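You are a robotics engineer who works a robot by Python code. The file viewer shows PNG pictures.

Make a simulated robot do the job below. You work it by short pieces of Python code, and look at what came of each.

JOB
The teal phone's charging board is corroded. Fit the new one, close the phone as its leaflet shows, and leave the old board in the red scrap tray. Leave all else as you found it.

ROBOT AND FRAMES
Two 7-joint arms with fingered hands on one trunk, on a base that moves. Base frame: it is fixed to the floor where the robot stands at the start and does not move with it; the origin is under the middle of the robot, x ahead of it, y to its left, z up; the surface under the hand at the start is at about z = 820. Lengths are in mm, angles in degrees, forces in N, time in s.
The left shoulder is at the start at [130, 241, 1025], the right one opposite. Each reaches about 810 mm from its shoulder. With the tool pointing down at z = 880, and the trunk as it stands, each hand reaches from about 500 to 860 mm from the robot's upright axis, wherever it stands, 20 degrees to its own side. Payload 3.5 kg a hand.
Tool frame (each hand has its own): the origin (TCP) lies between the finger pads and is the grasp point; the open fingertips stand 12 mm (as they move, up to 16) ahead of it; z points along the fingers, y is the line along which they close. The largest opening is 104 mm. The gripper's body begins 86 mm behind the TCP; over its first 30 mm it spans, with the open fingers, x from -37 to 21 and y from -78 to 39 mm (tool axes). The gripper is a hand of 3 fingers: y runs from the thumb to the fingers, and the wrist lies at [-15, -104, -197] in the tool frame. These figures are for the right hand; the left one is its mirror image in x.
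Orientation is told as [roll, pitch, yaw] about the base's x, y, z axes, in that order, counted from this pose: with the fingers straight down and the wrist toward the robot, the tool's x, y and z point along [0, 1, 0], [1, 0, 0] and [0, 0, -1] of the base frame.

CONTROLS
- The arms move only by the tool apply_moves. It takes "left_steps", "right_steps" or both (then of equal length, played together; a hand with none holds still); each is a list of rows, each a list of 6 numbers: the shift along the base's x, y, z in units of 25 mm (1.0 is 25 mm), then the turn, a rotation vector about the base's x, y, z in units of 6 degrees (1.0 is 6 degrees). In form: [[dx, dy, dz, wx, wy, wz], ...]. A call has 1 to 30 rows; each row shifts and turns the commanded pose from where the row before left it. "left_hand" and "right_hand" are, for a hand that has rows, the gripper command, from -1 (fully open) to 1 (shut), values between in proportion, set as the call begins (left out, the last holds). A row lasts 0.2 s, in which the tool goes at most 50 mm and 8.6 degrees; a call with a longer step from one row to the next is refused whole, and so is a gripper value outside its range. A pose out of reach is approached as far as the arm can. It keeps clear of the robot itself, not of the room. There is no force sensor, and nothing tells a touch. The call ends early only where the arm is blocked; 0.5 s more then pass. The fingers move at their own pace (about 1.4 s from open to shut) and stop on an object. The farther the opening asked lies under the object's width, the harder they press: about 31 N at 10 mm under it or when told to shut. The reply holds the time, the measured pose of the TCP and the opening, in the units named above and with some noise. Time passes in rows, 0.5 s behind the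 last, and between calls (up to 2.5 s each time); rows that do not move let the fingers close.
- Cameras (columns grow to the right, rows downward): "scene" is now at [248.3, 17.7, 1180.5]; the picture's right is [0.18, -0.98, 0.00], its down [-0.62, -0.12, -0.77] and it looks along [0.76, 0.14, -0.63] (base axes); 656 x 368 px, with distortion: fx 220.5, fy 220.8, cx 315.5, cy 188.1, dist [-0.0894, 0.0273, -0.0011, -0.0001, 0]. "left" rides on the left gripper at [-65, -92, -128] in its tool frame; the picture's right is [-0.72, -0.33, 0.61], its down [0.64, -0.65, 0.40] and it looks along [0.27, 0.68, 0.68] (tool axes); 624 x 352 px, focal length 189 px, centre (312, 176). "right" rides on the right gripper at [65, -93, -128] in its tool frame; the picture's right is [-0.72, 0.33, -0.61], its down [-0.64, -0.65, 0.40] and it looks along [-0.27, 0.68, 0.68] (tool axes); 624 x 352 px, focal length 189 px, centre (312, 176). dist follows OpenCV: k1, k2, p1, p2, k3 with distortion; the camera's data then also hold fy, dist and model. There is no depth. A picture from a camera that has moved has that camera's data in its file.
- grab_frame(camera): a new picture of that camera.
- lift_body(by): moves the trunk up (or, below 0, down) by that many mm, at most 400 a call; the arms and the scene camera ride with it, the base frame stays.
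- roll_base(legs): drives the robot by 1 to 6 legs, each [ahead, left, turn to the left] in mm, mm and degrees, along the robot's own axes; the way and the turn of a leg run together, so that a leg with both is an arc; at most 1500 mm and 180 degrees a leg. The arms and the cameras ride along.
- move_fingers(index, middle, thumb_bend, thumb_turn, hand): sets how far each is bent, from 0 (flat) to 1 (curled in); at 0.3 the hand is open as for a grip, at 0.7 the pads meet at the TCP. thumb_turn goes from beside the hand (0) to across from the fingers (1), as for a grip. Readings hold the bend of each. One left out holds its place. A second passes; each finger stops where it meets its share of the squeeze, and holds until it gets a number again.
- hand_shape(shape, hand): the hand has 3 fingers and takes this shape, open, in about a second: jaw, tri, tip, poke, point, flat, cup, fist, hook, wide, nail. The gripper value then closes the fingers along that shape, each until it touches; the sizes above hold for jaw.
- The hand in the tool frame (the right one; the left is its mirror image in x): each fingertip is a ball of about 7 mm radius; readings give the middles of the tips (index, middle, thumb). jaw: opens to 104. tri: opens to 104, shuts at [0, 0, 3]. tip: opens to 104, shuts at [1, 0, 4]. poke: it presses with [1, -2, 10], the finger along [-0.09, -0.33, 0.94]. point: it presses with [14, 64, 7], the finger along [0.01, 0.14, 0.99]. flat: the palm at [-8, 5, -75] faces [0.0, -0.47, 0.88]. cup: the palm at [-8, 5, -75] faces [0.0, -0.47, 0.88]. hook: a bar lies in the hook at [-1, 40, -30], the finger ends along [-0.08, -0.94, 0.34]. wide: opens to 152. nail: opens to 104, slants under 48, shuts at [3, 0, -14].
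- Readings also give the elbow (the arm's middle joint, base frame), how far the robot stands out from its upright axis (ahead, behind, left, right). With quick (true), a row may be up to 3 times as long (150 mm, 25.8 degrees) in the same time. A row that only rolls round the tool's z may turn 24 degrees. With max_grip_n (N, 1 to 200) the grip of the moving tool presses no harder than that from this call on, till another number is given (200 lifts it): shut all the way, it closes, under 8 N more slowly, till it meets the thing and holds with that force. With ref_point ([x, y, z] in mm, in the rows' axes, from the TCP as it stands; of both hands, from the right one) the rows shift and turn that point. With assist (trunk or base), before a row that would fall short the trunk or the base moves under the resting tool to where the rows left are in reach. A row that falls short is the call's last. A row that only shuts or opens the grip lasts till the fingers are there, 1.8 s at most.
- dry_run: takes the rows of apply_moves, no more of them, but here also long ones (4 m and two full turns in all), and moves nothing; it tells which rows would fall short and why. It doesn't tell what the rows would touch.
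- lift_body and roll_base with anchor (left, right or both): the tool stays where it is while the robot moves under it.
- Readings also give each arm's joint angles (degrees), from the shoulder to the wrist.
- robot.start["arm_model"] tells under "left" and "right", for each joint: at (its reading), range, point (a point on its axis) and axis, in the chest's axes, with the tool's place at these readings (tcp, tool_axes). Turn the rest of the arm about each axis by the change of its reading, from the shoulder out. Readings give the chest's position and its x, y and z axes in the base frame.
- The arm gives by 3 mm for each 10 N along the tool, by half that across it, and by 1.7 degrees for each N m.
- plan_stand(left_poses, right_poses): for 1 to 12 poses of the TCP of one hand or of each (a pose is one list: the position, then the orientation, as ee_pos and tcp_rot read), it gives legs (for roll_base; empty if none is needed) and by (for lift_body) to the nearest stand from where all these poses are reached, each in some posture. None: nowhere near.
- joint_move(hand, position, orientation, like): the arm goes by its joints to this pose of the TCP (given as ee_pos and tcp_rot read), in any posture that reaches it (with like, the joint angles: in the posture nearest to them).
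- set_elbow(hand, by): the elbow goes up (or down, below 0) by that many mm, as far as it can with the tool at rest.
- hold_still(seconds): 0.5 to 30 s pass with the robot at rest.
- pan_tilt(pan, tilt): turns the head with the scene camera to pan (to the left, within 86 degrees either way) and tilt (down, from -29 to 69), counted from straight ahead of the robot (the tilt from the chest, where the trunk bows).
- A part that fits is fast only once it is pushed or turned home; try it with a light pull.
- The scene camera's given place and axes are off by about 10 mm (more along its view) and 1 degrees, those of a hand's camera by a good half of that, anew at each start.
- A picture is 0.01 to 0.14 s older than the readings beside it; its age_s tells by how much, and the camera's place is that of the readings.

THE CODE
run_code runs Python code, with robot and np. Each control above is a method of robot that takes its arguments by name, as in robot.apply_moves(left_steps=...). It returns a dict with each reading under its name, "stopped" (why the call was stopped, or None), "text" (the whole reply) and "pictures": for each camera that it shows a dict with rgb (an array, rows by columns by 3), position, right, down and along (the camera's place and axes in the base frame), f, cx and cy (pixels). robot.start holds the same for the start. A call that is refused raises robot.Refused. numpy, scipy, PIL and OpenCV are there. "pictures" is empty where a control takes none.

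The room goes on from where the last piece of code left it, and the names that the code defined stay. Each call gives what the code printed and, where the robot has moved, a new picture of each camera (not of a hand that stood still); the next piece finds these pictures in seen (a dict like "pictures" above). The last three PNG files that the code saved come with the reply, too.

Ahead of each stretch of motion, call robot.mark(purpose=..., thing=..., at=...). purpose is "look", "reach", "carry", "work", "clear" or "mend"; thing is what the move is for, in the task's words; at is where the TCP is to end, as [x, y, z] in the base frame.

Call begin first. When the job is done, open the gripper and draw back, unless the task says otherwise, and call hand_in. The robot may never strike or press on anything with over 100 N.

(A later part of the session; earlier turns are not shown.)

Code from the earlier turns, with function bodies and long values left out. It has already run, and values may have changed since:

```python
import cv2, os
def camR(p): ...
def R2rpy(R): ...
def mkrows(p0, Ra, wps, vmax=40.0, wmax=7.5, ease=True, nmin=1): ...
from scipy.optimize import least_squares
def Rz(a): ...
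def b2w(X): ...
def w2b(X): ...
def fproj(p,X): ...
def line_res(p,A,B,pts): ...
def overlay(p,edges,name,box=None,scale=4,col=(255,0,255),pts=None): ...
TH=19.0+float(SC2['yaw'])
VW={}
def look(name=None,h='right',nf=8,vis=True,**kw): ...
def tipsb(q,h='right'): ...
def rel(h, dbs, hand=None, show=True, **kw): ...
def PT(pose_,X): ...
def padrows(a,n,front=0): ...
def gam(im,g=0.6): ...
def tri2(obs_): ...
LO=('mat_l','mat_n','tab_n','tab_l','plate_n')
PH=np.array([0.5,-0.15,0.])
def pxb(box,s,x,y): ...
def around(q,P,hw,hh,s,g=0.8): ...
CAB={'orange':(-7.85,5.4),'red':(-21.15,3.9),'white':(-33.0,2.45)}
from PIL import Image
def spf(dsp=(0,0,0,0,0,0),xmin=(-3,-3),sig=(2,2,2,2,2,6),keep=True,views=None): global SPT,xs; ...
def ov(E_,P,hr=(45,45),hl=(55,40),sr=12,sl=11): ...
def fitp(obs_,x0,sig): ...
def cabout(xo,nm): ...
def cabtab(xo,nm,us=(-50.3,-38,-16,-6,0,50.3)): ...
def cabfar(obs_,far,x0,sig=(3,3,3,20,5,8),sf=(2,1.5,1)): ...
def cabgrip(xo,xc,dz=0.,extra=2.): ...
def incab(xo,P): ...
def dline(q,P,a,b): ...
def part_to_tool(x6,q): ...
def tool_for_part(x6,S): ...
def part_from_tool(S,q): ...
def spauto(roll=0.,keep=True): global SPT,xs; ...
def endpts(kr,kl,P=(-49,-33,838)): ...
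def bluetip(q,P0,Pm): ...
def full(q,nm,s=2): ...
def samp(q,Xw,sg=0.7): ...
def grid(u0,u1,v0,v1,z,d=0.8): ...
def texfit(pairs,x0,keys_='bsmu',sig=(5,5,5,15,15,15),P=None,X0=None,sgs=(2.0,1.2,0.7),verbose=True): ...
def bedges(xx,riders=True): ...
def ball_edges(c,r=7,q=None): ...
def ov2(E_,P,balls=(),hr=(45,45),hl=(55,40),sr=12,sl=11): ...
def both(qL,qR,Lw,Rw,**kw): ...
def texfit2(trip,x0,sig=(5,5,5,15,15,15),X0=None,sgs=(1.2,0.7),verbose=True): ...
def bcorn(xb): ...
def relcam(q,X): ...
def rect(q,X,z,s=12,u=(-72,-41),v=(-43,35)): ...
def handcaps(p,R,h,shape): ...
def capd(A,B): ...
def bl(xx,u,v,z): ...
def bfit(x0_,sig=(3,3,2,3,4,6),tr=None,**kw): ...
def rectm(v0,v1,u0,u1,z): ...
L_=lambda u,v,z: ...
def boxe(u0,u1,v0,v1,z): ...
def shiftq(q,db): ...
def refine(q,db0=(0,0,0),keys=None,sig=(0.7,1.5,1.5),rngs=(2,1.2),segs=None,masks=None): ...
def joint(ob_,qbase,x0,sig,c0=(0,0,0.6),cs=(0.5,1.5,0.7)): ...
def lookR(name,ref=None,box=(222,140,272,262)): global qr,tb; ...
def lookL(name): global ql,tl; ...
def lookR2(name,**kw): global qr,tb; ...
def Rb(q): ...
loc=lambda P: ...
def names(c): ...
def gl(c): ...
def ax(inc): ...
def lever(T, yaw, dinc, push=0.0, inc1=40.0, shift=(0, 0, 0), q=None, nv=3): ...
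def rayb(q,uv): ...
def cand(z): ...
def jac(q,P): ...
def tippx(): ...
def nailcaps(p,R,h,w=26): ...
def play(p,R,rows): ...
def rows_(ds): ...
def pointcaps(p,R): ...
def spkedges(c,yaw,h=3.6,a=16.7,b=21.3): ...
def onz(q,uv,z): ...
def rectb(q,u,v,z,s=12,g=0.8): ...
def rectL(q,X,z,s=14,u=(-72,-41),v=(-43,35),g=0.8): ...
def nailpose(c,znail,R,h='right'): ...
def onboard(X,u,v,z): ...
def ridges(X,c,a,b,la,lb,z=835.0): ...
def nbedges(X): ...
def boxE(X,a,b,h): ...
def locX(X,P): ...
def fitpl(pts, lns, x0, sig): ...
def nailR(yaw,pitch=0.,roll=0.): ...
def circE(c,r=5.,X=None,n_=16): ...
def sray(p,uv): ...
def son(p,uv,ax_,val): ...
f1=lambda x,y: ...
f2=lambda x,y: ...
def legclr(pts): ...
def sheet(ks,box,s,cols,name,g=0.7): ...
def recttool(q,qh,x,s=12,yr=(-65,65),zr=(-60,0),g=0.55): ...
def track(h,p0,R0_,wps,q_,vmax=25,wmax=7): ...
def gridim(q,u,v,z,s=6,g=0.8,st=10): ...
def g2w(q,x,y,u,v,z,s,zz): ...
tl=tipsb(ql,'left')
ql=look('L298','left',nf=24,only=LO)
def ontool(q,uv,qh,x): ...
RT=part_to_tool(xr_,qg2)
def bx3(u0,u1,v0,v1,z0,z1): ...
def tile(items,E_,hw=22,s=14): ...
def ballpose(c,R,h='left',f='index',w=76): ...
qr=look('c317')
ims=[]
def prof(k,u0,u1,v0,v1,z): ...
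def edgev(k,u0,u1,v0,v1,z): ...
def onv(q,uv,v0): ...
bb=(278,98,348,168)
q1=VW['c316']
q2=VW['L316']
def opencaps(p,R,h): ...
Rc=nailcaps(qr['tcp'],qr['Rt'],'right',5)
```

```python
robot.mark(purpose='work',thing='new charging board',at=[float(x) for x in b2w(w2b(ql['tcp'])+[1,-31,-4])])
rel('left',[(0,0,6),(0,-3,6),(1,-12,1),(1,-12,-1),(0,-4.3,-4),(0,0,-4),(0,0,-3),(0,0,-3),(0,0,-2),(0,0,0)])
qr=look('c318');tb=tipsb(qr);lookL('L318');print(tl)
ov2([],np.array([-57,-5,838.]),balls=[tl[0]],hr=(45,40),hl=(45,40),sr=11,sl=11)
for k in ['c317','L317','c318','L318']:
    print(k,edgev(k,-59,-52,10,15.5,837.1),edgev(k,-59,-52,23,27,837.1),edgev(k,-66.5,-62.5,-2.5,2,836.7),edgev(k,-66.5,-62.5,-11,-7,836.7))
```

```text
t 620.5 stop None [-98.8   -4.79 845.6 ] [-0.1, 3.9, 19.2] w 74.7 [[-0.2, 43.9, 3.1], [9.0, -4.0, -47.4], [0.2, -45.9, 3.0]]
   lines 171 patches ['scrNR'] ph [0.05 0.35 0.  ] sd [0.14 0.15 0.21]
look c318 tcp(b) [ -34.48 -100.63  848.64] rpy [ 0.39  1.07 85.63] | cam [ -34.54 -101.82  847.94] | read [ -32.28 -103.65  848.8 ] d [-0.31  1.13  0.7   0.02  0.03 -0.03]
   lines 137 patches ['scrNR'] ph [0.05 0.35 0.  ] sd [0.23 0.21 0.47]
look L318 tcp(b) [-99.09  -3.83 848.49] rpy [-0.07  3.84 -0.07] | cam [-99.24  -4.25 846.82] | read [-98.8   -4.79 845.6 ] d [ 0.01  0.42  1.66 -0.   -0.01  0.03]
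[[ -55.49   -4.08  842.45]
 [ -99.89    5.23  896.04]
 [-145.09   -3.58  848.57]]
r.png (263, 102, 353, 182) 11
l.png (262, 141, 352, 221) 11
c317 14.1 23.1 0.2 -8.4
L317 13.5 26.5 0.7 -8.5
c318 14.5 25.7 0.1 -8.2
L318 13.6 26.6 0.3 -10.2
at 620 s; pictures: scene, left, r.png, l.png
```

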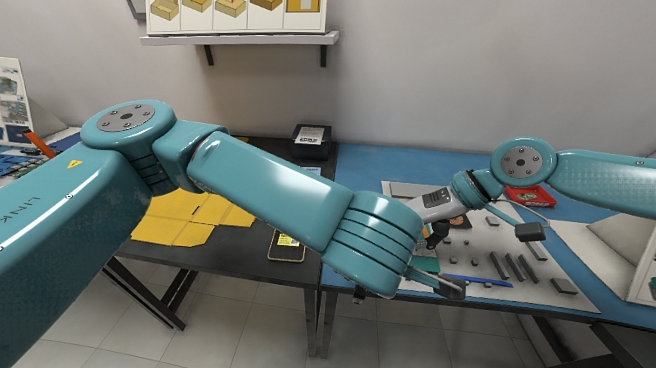

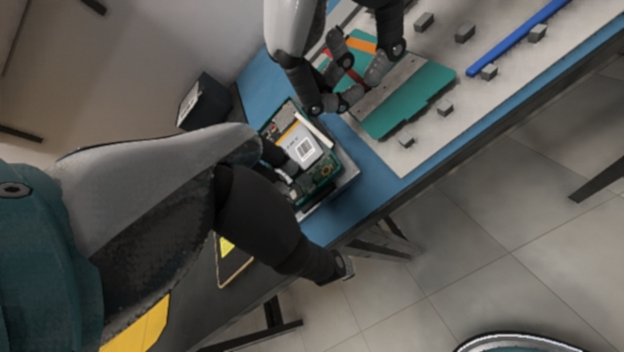

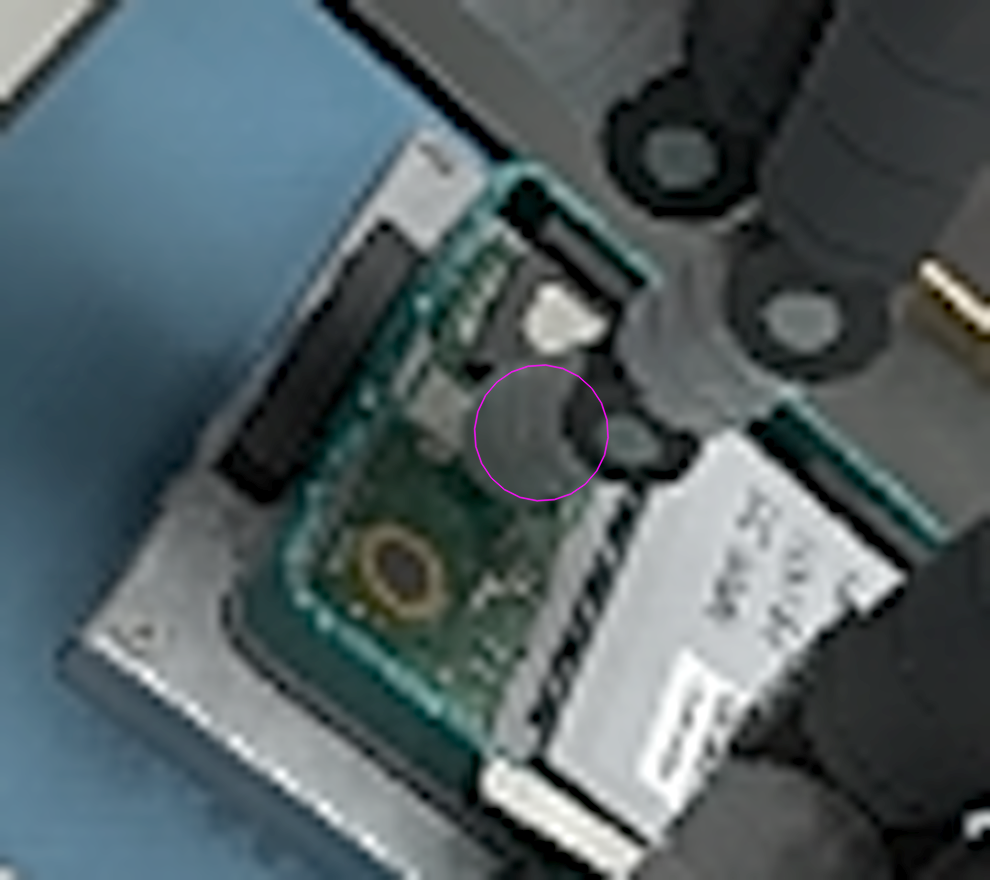

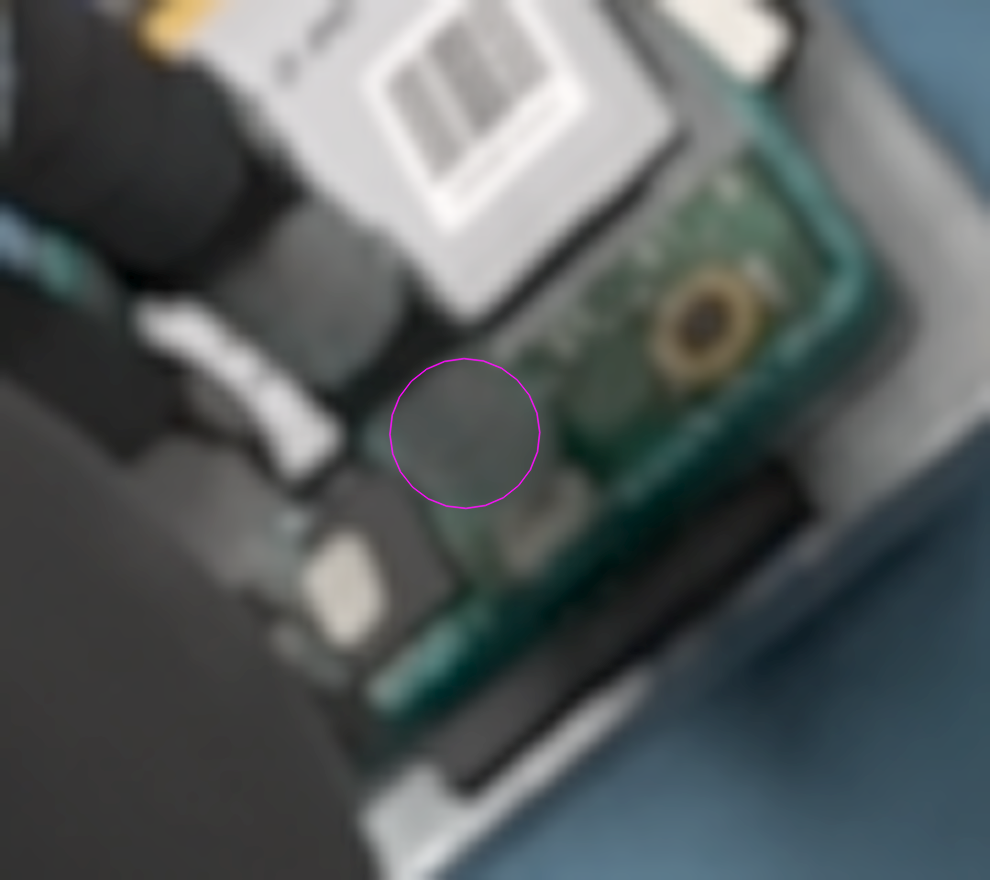

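```python
robot.mark(purpose='work',thing='motor on the new board',at=[float(x) for x in b2w(w2b(ql['tcp'])+[-5,-24,3])])
rel('left',[(0,0,8),(0,-1,7),(-2.5,-10,2),(-2.3,-10,-1),(0,-3,-3.5),(0,0,-3),(0,0,-3),(0,0,-2.5),(0,0,0)])
qr=look('c319');tb=tipsb(qr);lookL('L319');print(tl)
ov2([],np.array([-57,-15,838.]),balls=[tl[0]],hr=(45,40),hl=(45,40),sr=11,sl=11)
```

```text
t 622.7 stop None [-103.06  -27.88  849.5 ] [0.0, 4.1, 19.2] w 76.2 [[0.2, 43.7, 4.3], [9.0, -4.0, -47.4], [0.2, -45.9, 3.0]]
   lines 168 patches ['scrNL', 'scrNR', 'tph_nr'] ph [0.05 0.35 0.  ] sd [0.15 0.16 0.22]
look c319 tcp(b) [ -34.37 -100.64  848.79] rpy [ 0.41  1.04 85.65] | cam [ -34.33 -101.79  847.93] | read [ -32.19 -103.69  848.8 ] d [-0.32  0.99  0.82  0.04  0.05 -0.01]
   lines 144 patches ['scrNR'] ph [0.05 0.35 0.  ] sd [0.35 0.24 0.65]
look L319 tcp(b) [-103.67  -27.86  851.94] rpy [-0.03  4.27 -0.05] | cam [-104.64  -27.58  850.95] | read [-103.06  -27.88  849.5 ] d [ 1.01  0.06  0.99 -0.01 -0.01  0.02]
[[ -60.41  -27.7   844.4 ]
 [-104.12  -18.83  899.5 ]
 [-149.66  -27.62  852.37]]
r.png (260, 107, 350, 187) 11
l.png (253, 147, 343, 227) 11
at 623 s; pictures: scene, left, r.png, l.png
```

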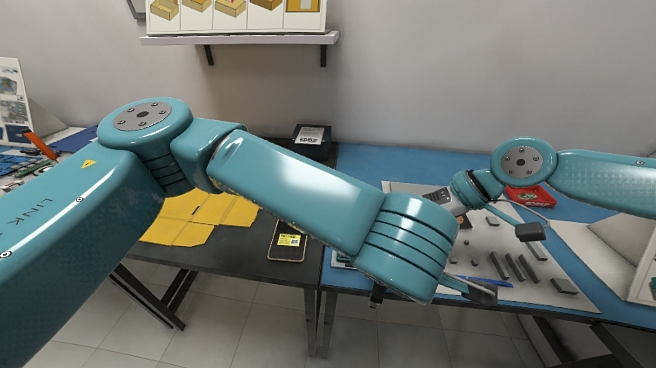

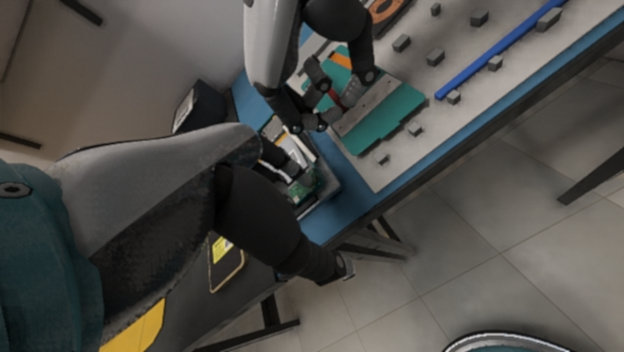

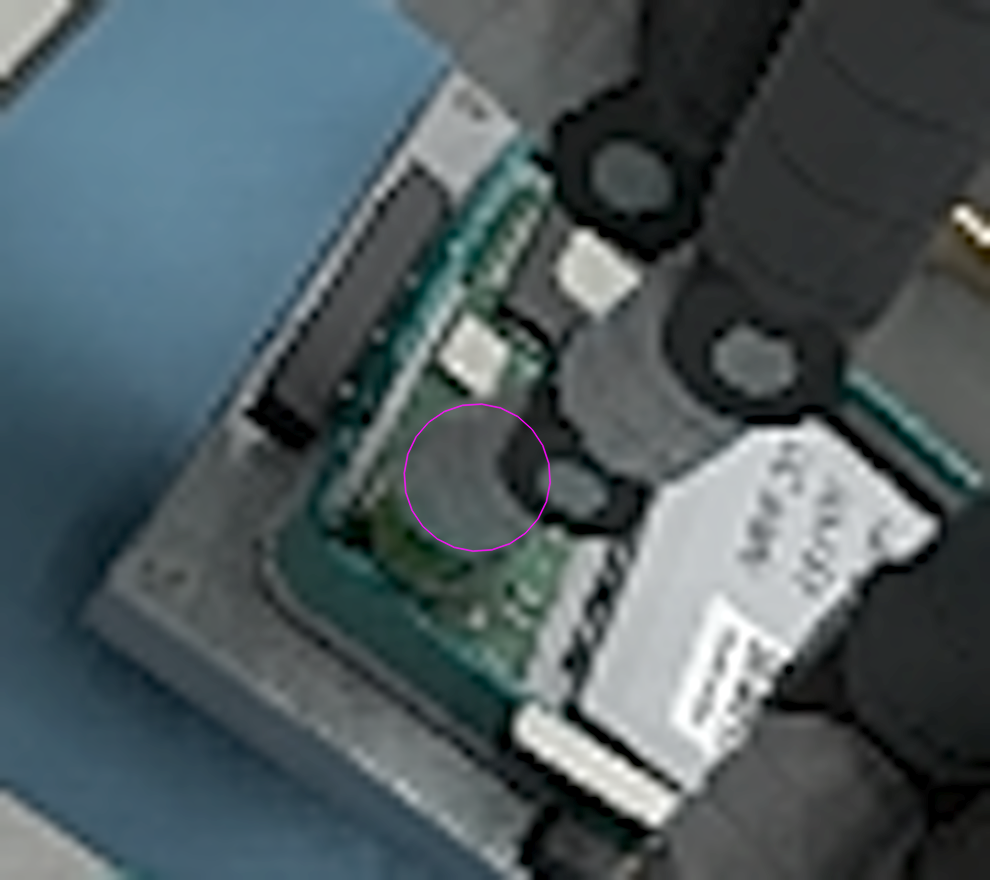

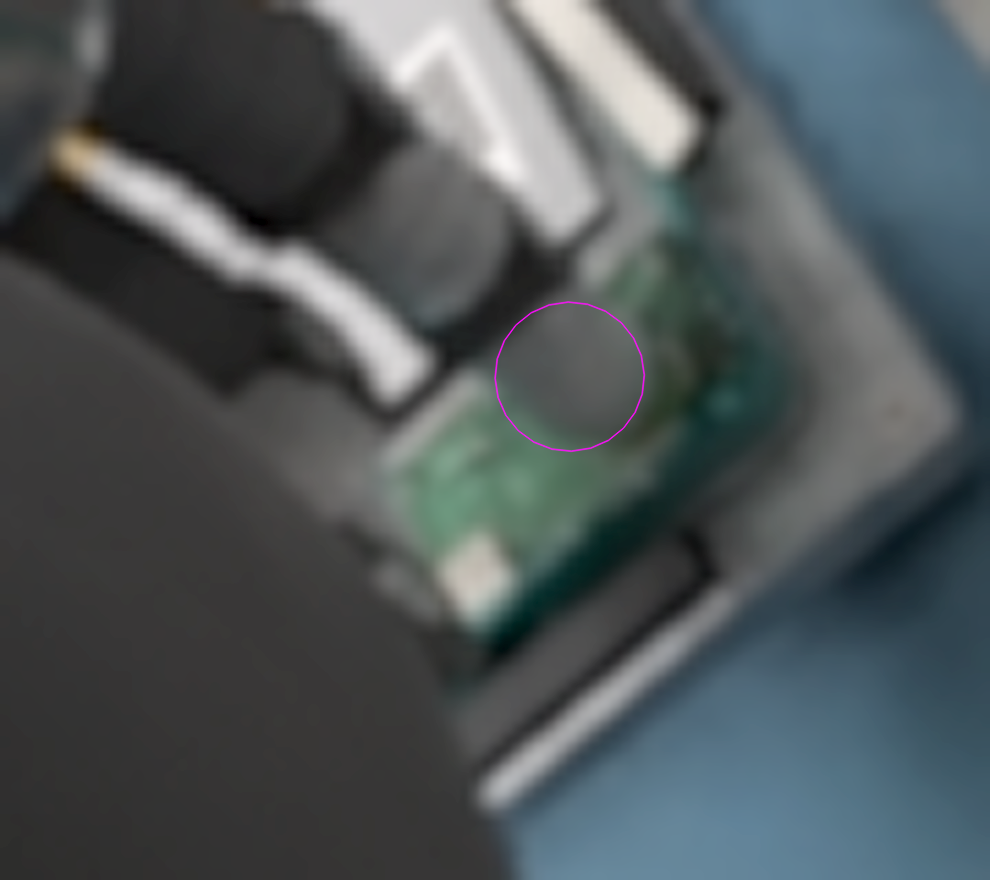

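```python
rel('left',[(0,0,-1.5),(0,0,-1.5),(0,0,0)],show=False)
robot.mark(purpose='work',thing='speaker on the new board',at=[float(x) for x in b2w(w2b(ql['tcp'])+[4,45,0])])
rel('left',[(0,0,7),(0,1,7),(1.5,14,3),(1.5,16,0),(1,11,-1),(0,2.8,-3.5),(0,0,-3.5),(0,0,-3),(0,0,-3),(0,0,-2.5),(0,0,0)])
qr=look('c320');tb=tipsb(qr);lookL('L320');print(tl)
ov2([],np.array([-57,-5,838.]),balls=[tl[0]],hr=(45,40),hl=(45,40),sr=11,sl=11)
```

```text
t 626.0 stop None [-99.01  18.27 848.2 ] [-0.1, 3.4, 19.3] w 74.7 [[1.6, 43.7, 4.4], [9.0, -4.0, -47.4], [0.2, -45.9, 3.0]]
   lines 171 patches ['scrNR', 'tph_nr'] ph [0.05 0.35 0.  ] sd [0.14 0.15 0.21]
look c320 tcp(b) [ -34.86 -100.25  848.45] rpy [ 0.37  1.05 85.63] | cam [ -34.86 -101.39  847.75] | read [ -32.59 -103.33  848.6 ] d [-0.32  1.01  0.66  0.04  0.04 -0.02]
   lines 139 patches ['scrNL', 'scrNR'] ph [0.05 0.35 0.  ] sd [0.18 0.22 0.33]
look L320 tcp(b) [-98.38  18.17 851.44] rpy [-0.2   3.46 -0.01] | cam [-98.96  17.06 849.61] | read [-99.01  18.27 848.2 ] d [ 0.08  1.25  1.79  0.02 -0.01 -0.05]
[[ -55.03   19.75  844.41]
 [ -99.52   27.34  898.96]
 [-144.38   18.37  851.21]]
r.png (263, 102, 353, 182) 11
l.png (280, 129, 370, 209) 11
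at 626 s; pictures: scene, left, r.png, l.png
```

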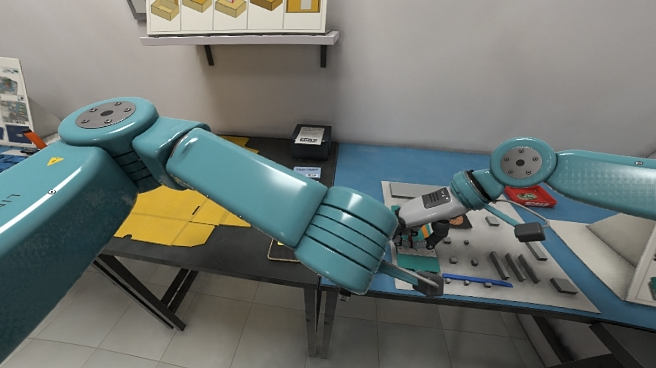

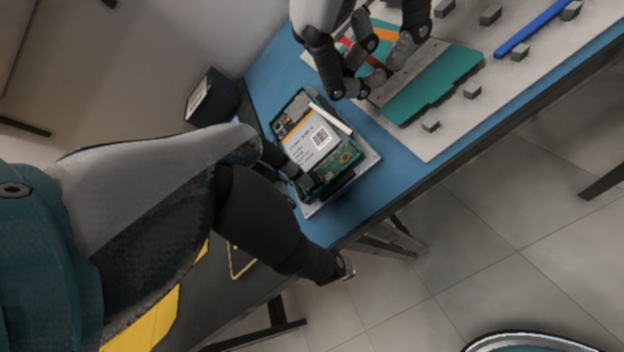

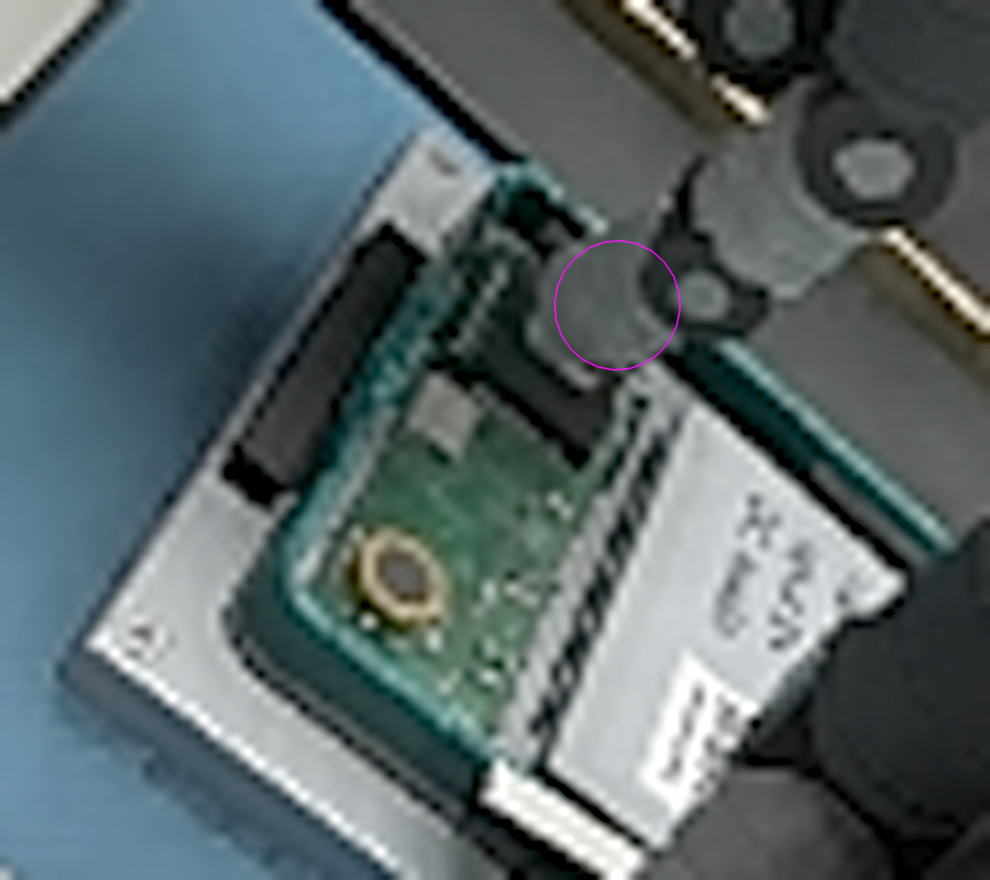

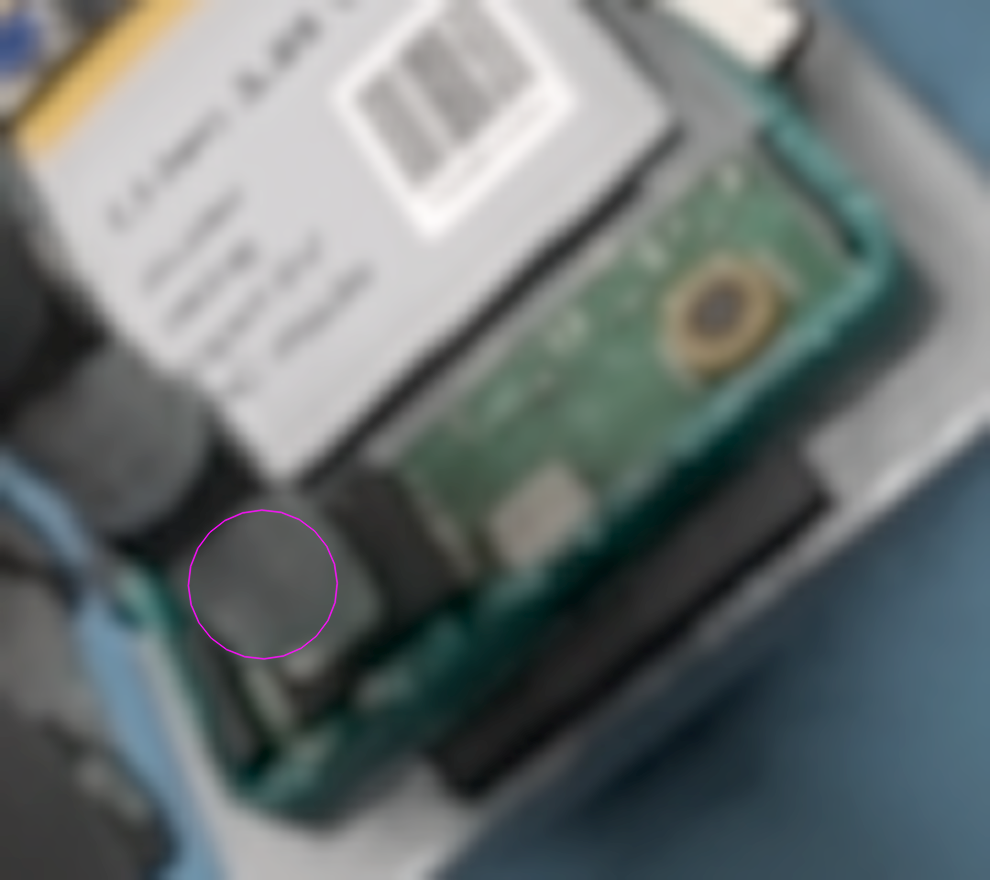

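```python
print(CAB)
xr_=part_from_tool(RT,qr);print(xr_.round(2),RT)
```

```text
{'orange': (-7.85, 5.4), 'red': (-21.15, 3.9), 'white': (-33.0, 2.45)}
[  10.36 -105.48  859.45    1.41   -0.3    -4.6 ] (array([-45.41,  -1.97, -11.26]), array([[-1.  , -0.  ,  0.01],
       [-0.  ,  1.  , -0.04],
       [-0.01, -0.04, -1.  ]]))
at 626 s; pictures: none, as the robot has not moved
```

```python
xt=np.array([-0.45,-20.95,851,-1.6,0,0]);pt_,Rt_=tool_for_part(xt,RT);print(w2b(pt_),R2rpy(Rz(-TH)@Rt_))
Lw=[(ql['tcp']+[0,0,34],ql['Rt']),(b2w(np.array([-55,60,900.])),nailR(-32,2)),(b2w(np.array([55,45,900.])),nailR(-70,0)),(b2w(np.array([118,-25,880.])),nailR(-90,0))]
Rw=[(pt_+[0,0,6]+Rz(TH)@np.array([2,-12,0]),Rt_),(pt_,Rt_)]
a=mkrows(ql['tcp'],ql['Rt'],Lw,28,7);b=mkrows(qr['tcp'],qr['Rt'],Rw,14,5);print(len(a),len(b))
fR=9;nn=max(len(a),len(b)+fR)
pa=play(ql['tcp'],ql['Rt'],padrows(a,nn,0));pb=play(qr['tcp'],qr['Rt'],padrows(b,nn,fR))
print([capd(opencaps(*x,'left'),nailcaps(*y,'right',5))[0] for x,y in zip(pa,pb)])
both(ql,qr,Lw,Rw,vL=28,vR=14,wL=7,wR=5,fR=fR,dry=True)
```

```text
[-46.   -19.94 840.17] [ 0.69  4.06 90.24]
16 7
[np.float64(51.1), np.float64(51.1), np.float64(53.2), np.float64(55.8), np.float64(59.1), np.float64(63.1), np.float64(67.5), np.float64(68.7), np.float64(66.6), np.float64(67.0), np.float64(65.0), np.float64(64.0), np.float64(67.9), np.float64(72.7), np.float64(81.0), np.float64(76.8), np.float64(78.4)]
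DRY: 16 every row is in reach
left fingertips at the last pose, as now bent (base frame): [[784.0, 144.0, 865.0], [776.0, 189.0, 917.0], [754.0, 227.0, 868.0]]
right fingertips at the last pose, as now bent (base frame): [[611.0, 142.0, 852.0], [626.0, 140.0, 894.0], [618.0, 125.0, 855.0]]
at 626 s; pictures: scene
```

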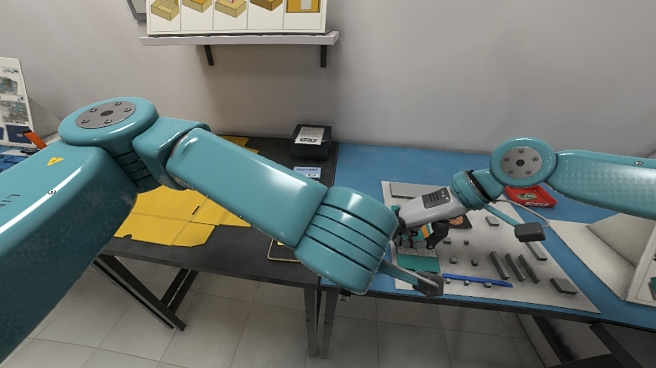

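```python
Lw[-1]=(b2w(np.array([118,-25,884.])),nailR(-90,0))
r=both(ql,qr,Lw,Rw,vL=28,vR=14,wL=7,wR=5,fR=fR,mark=('carry','red cable','right'));print(r['stopped'])
qr=look('c321');tb=tipsb(qr);ql=look('L321','left',nf=12);tl=tipsb(ql,'left');print(tb,tl)
xr_=part_from_tool(RT,qr);print(xr_.round(2))
Image.fromarray(np.vstack([gam(np.clip(qr['rgb'],0,255).astype(np.uint8),0.7),gam(np.clip(ql['rgb'],0,255).astype(np.uint8),0.7)])).resize((1248,1408),Image.LANCZOS).save('a.png')
_,box=around(qr,np.array([-45,-22,845.]),55,45,1);print(box);Image.fromarray(gam(overlay(qr,cabout(xr_,'red'),None,box,9),0.7)).save('r.png')
_,box=around(ql,np.array([20,-22,845.]),75,55,1);print(box);Image.fromarray(gam(overlay(ql,cabout(xr_,'red'),None,box,8),0.7)).save('l.png')
```

```text
t 629.9 stopped None
  left [769.9, 185.1, 873.3] [0.3, 1.9, -70.7] w 76.4 nail q [108.7, -7.0, -74.6, 24.1, 106.1, -78.0, -58.7]
  right [617.3, 134.9, 838.6] [0.5, 3.8, 109.4] w 2.6 nail q [120.3, 31.8, -104.5, 101.1, 117.2, -51.4, -32.5]
None
   lines 150 patches ['scrNL', 'scrNR', 'tph_nr'] ph [0.05 0.35 0.  ] sd [0.15 0.13 0.17]
look c321 tcp(b) [-44.1  -20.35 839.1 ] rpy [ 0.58  3.82 89.99] | cam [-43.66 -20.9  840.29] | read [-42.44 -22.36 838.6 ] d [-0.55  0.31 -1.22  0.02  0.01  0.01]
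   lines 179 patches ['scrFL', 'blue', 'dark', 'pcb', 'bLi', 'bmod', 'binp', 'byel'] ph [ 0.87 -0.02  0.03] sd [0.29 0.11 0.19]
look L321 tcp(b) [117.5  -25.06 874.81] rpy [  0.3    1.77 -89.95] | cam [119.23 -23.54 873.46] | read [118.17 -25.28 873.3 ] d [-1.28 -2.03  1.27 -0.04 -0.03  0.08]
[[-47.47 -13.59 851.81]
 [-34.55 -19.52 893.57]
 [-46.25 -29.8  855.08]] [[117.75 -69.43 869.94]
 [126.25 -22.52 922.36]
 [117.68  20.91 873.24]]
[  1.42 -21.6  850.01  -1.36  -0.11  -0.24]
(250, 175, 360, 265)
(350, 99, 500, 209)
at 630 s; pictures: scene, right, left, a.png, r.png, l.png
```

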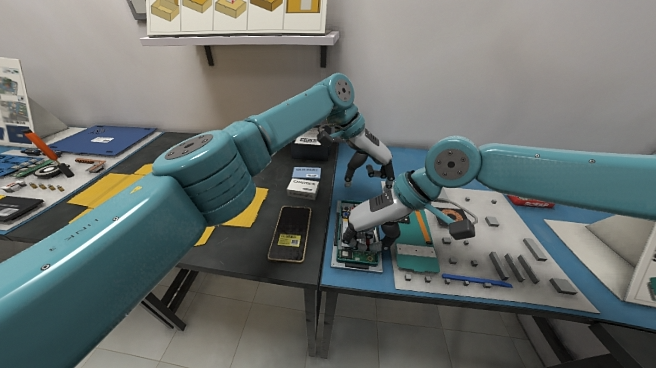

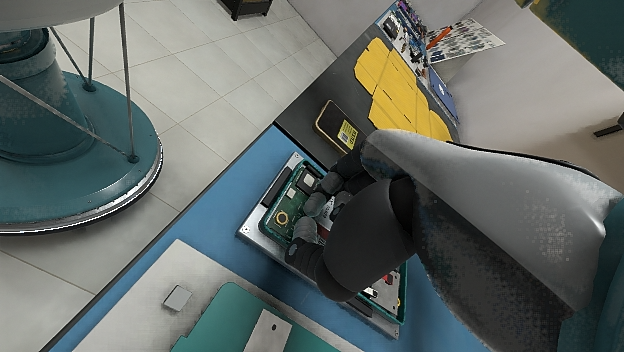

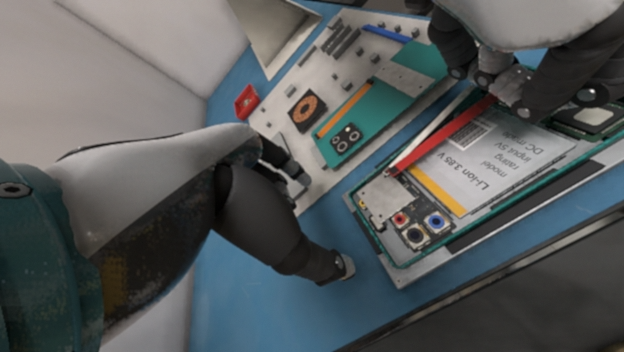

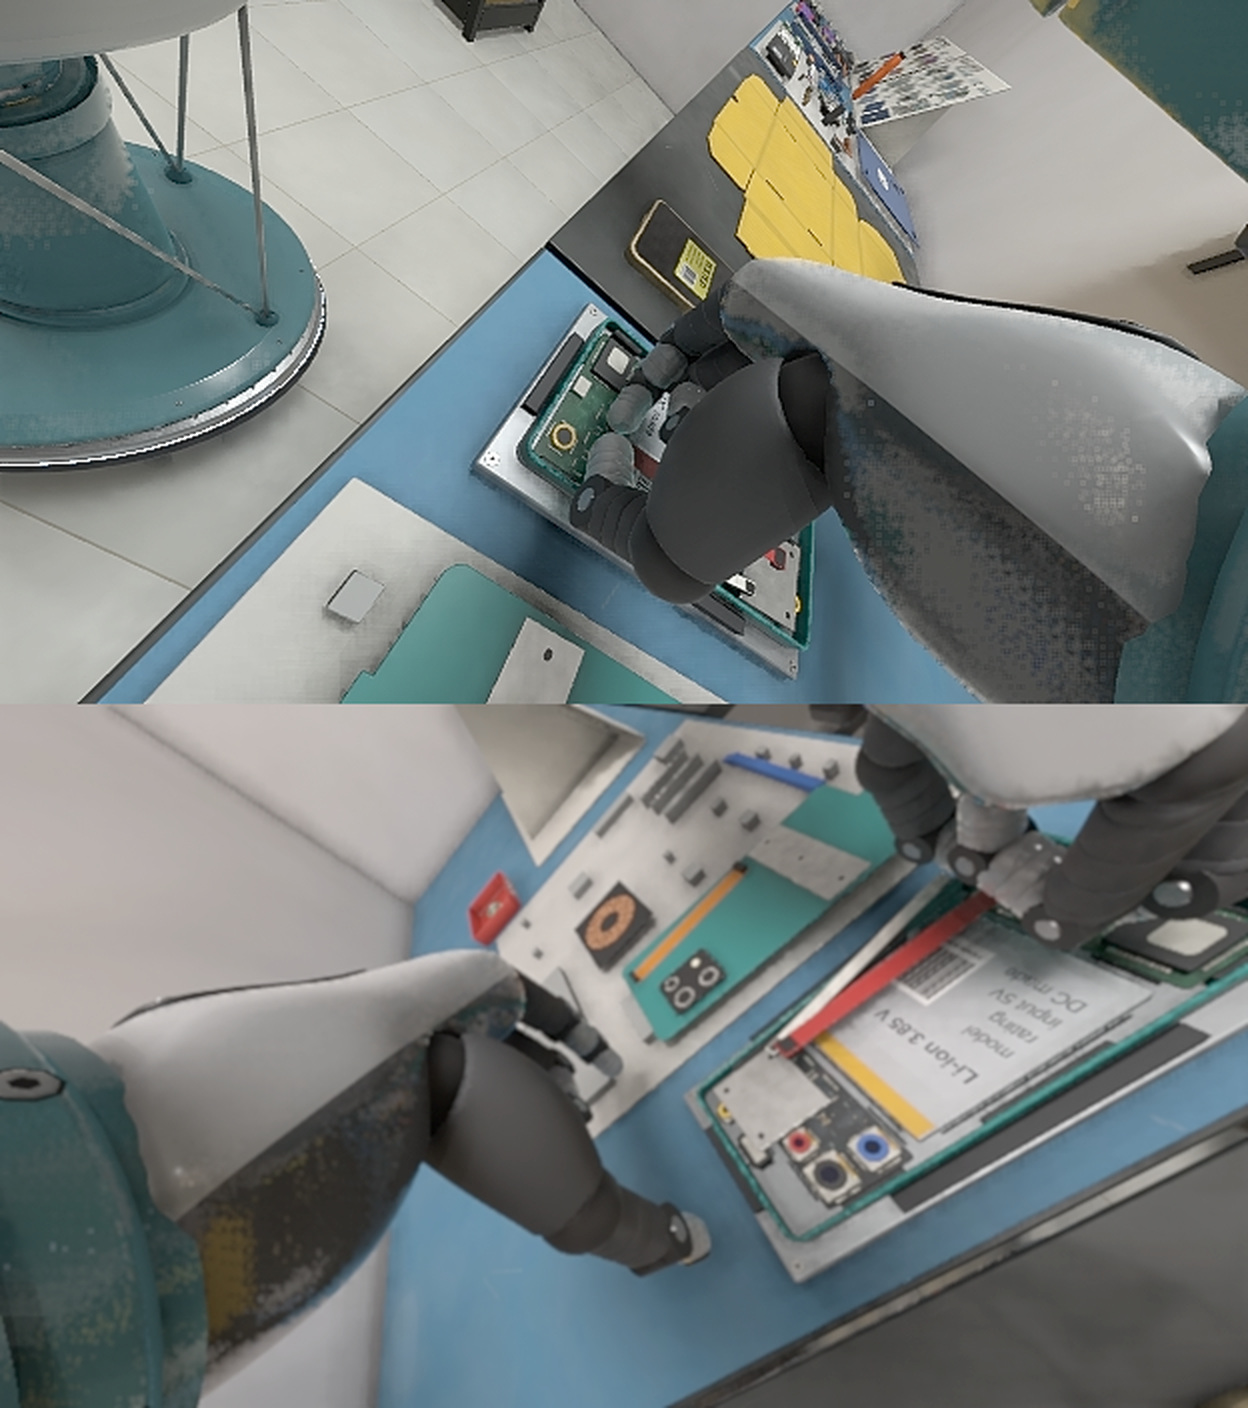

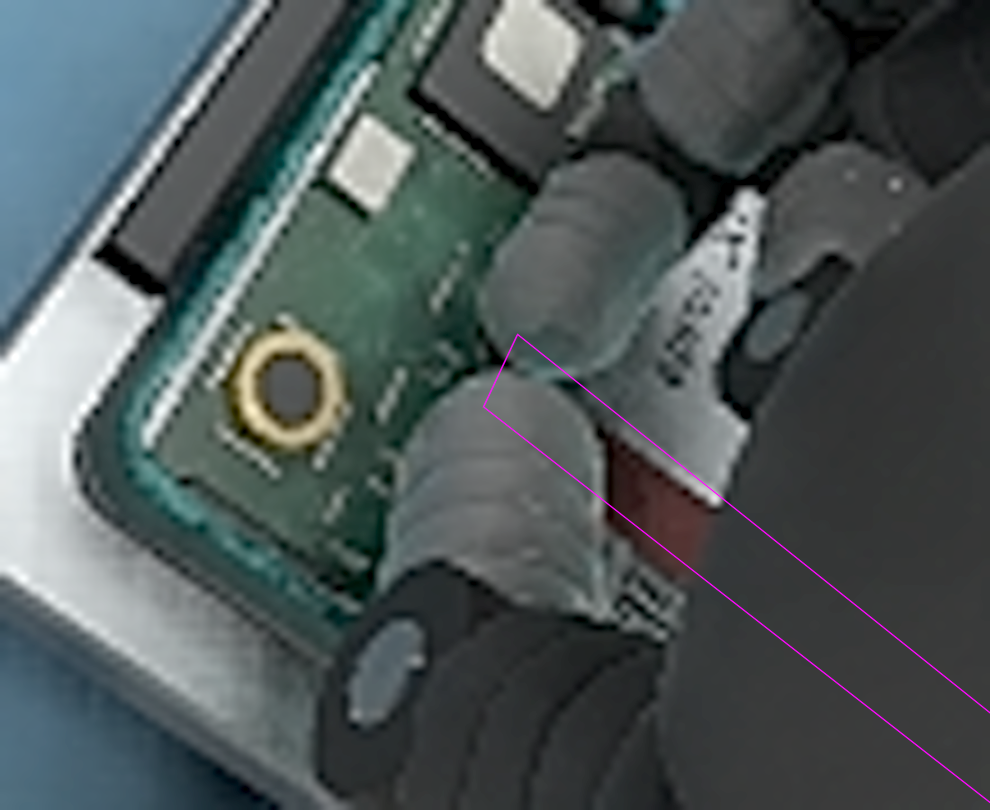

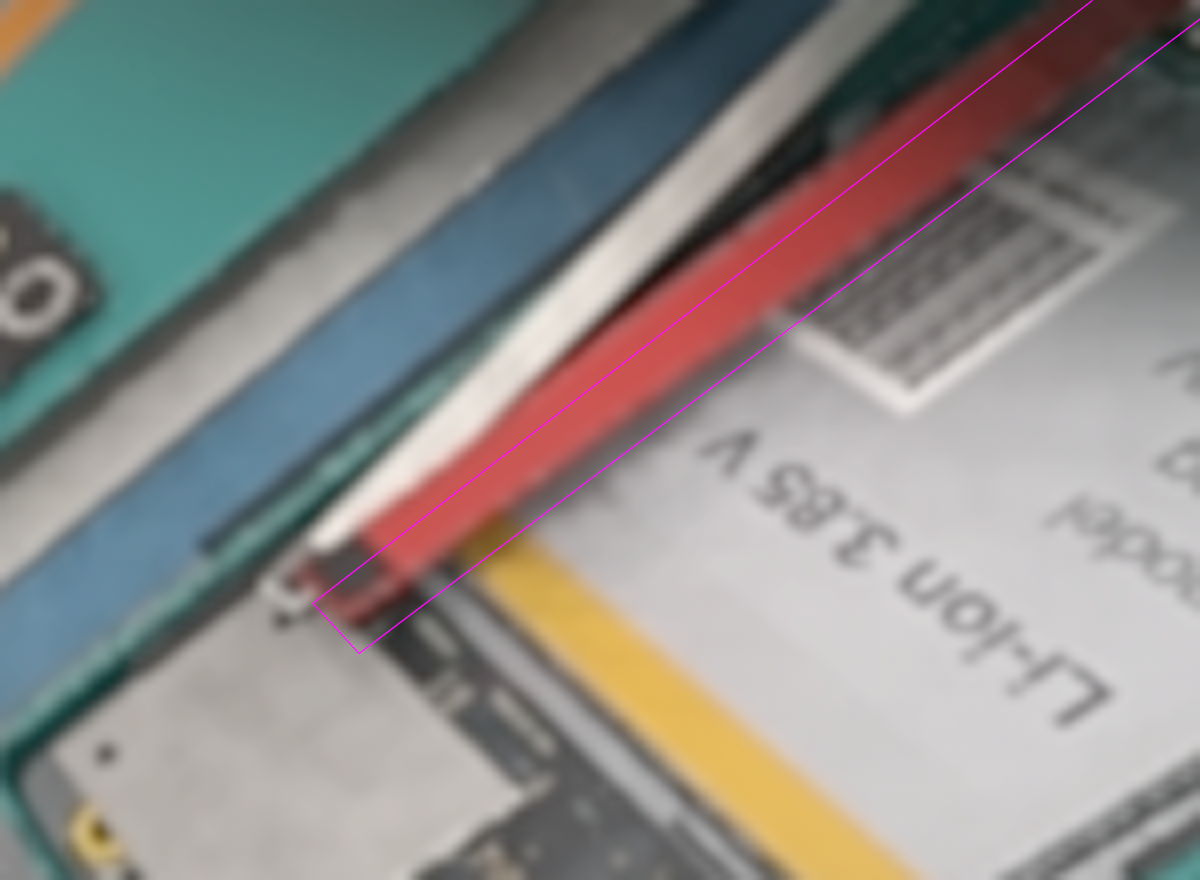

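```python
def cabpick(nm,pts,edges,x0,sig=(3,3,3,3,3,3)):
    # pts: (q,uv,local) ; edges: (q,uv,side +1/-1)
    hw=CAB[nm][1];x0=np.array(x0,float)
    def f(v):
        r=[(fproj(q,PT(v,X))[0]-uv)/0.4 for q,uv,X in pts]
        for q,uv,sd in edges:
            A,B=PT(v,[[-50,sd*hw,0],[50,sd*hw,0]]);r.append(np.atleast_1d(line_res(q,A,B,np.array([uv])))/0.4)
        return np.concatenate(r+[(v-x0)/np.array(sig)])
    s=least_squares(f,x0);print('fit',s.x.round(2),'res',(s.fun[:-6]*0.4).round(1),'near',w2b(PT(s.x,[-50.3,0,0]))[0].round(2),'far',w2b(PT(s.x,[50.3,0,0]))[0].round(2));return s.x
b1=(250,175,360,265);b2=(350,99,500,209)
xc=cabpick('red',[(ql,pxb(b2,8,288,575),[50.3,-3.9,0]),(ql,pxb(b2,8,352,622),[50.3,3.9,0])],
 [(ql,pxb(b2,8,600,335),-1),(ql,pxb(b2,8,1000,42),-1),(ql,pxb(b2,8,500,513),1),(ql,pxb(b2,8,1100,78),1),(qr,pxb(b1,9,605,432),1),(qr,pxb(b1,9,715,505),1),(qr,pxb(b1,9,610,525),-1),(qr,pxb(b1,9,690,580),-1)],xr_,(3,3,3,5,1.5,3))
Image.fromarray(gam(overlay(qr,cabout(xc,'red'),None,b1,9),0.7)).save('r.png')
Image.fromarray(gam(overlay(ql,cabout(xc,'red'),None,b2,8),0.7)).save('l.png')
Image.fromarray(np.hstack([gridim(ql,(25,95),(-50,10),838.9,s=11,g=0.7,st=5),gridim(qr,(25,95),(-50,10),838.9,s=11,g=0.7,st=5)])).save('a.png')
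```

```text
fit [  0.76 -23.04 852.16  -8.25  -3.3    0.18] res [ 0.9 -0.4 -0.9  0.4  0.8  0.2 -0.2 -0.7  0.2 -0.5  0.3  0. ] near [-49.46 -23.2  849.26] far [ 50.97 -22.89 855.06]
at 630 s; pictures: r.png, l.png, a.png
```

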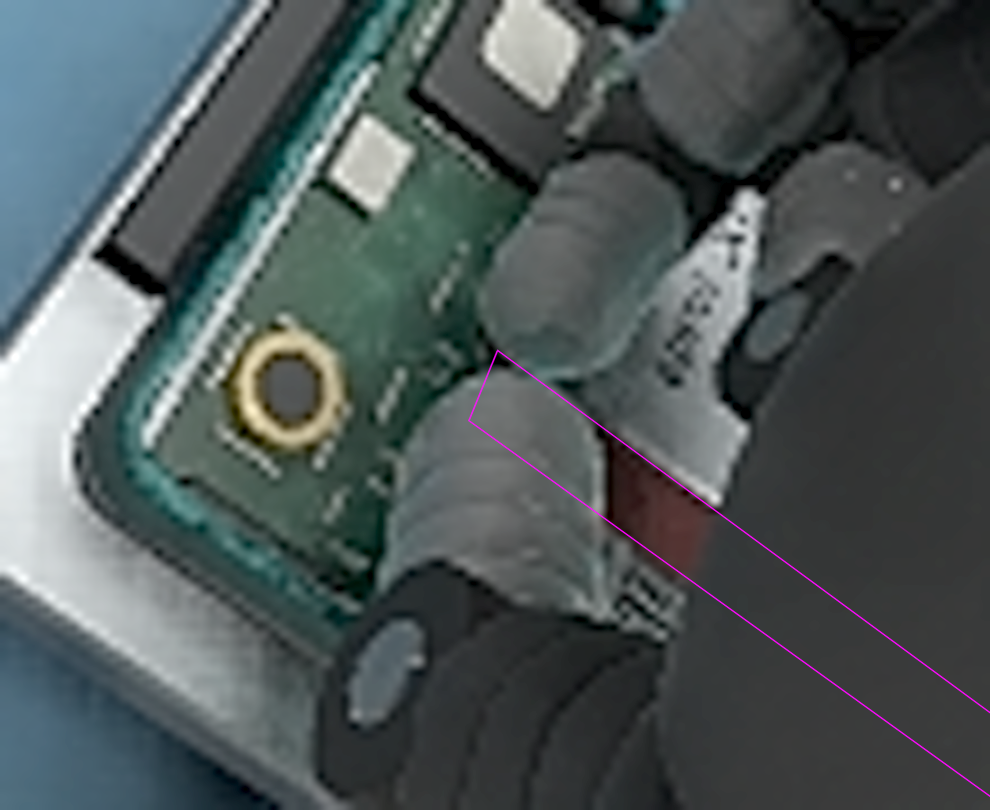

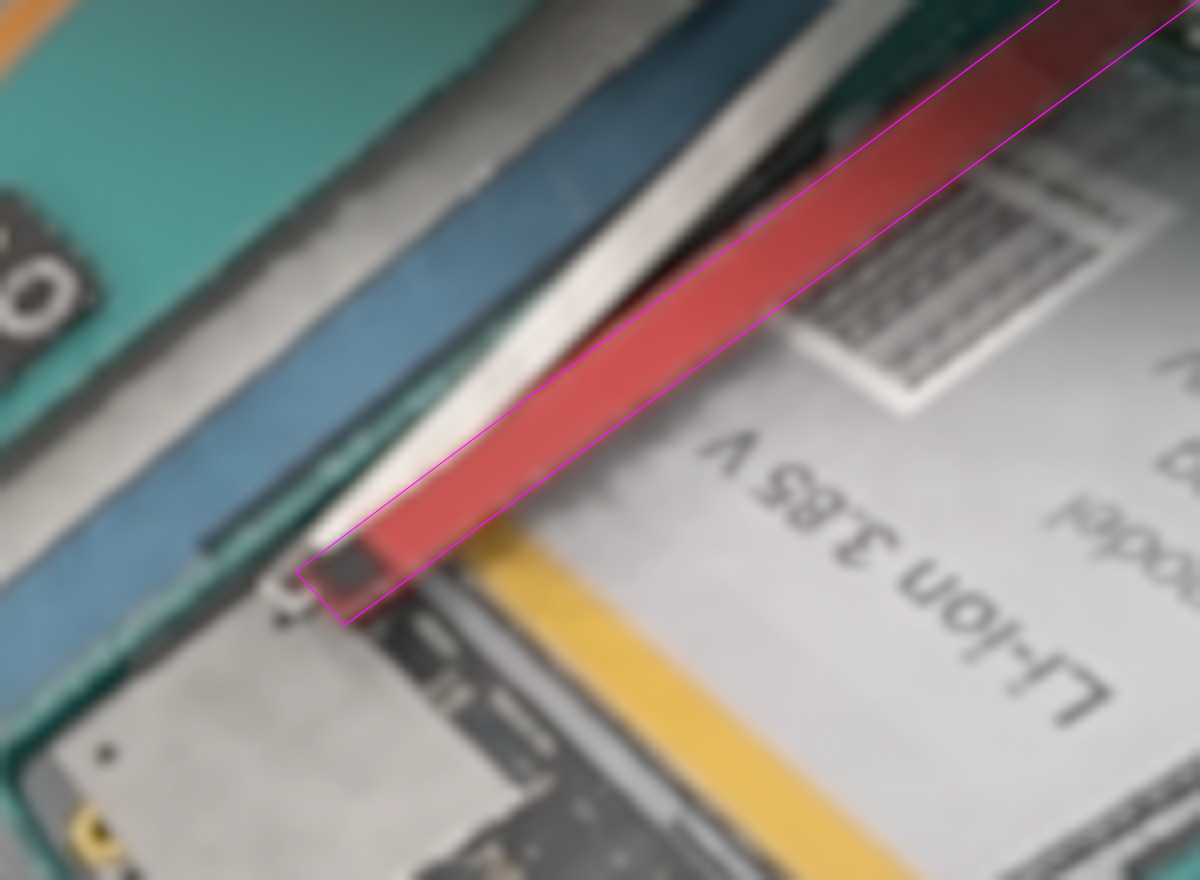

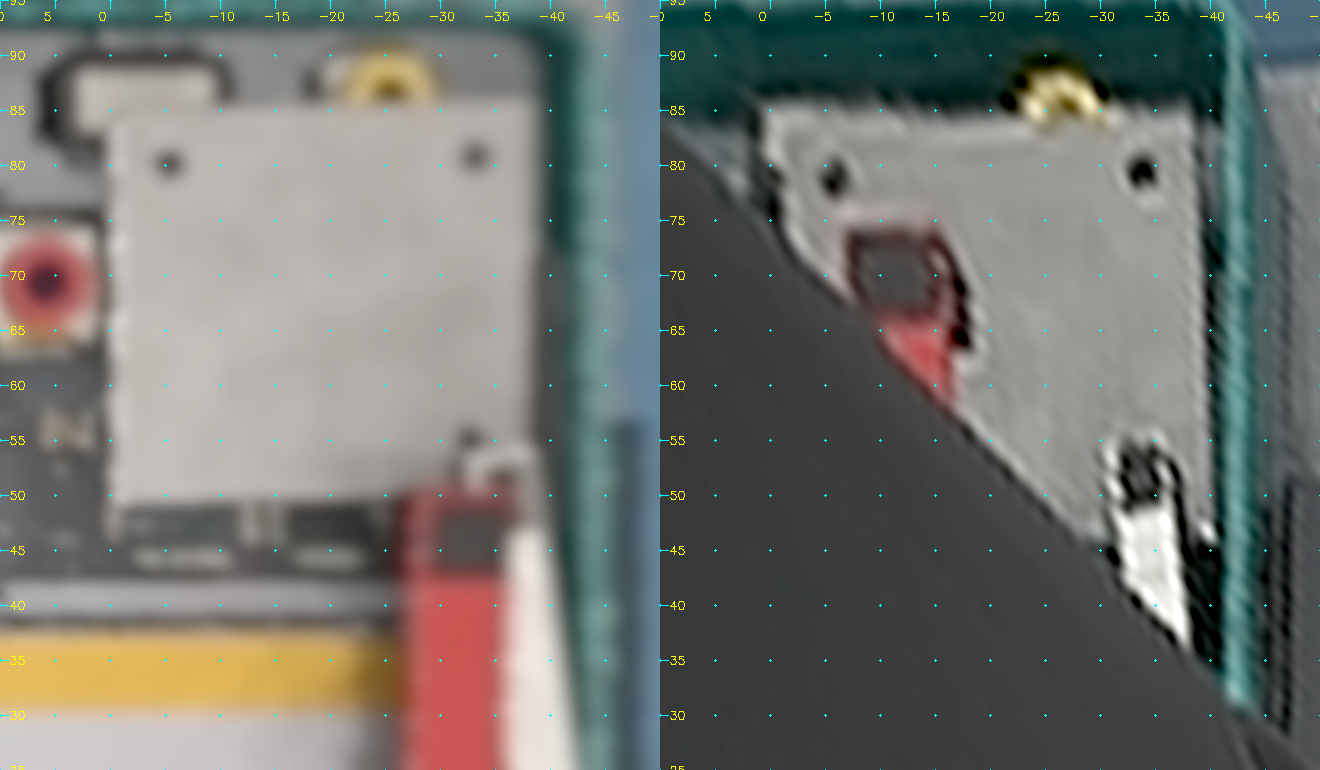

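```python
def uvof(q,u,v,z): return fproj(q,b2w(np.array([[u,v,z]],float)))[0]
def trir(a,b,z): return tri2([(ql,uvof(ql,*a,z)),(qr,uvof(qr,*b,z))])
print(trir((46,-32.7),(70,-11.2),838.9))
print('holes',trir((80.3,-5.3),(79,-5.8),838.9),trir((80.8,-33.2),(79.5,-33.8),838.9))
print('white far',trir((50,-35.7),(52,-33.8),838.9))
print(PH,LO)
Image.fromarray(np.hstack([gridim(ql,(30,60),(-38,-8),855,s=20,g=0.7,st=5),gridim(qr,(30,60),(-38,-8),855,s=20,g=0.7,st=5)])).save('a.png')
```

```text
(array([ 46.95, -22.35, 856.72]), [0.21, 0.21])
holes (array([ 80.26,  -5.41, 838.16]), [0.22, 0.22]) (array([ 80.82, -33.51, 838.09]), [0.16, 0.16])
white far (array([ 50.03, -34.61, 840.65]), [0.06, 0.06])
[0.05 0.35 0.  ] ('mat_l', 'mat_n', 'tab_n', 'tab_l', 'plate_n')
at 630 s; pictures: a.png
```

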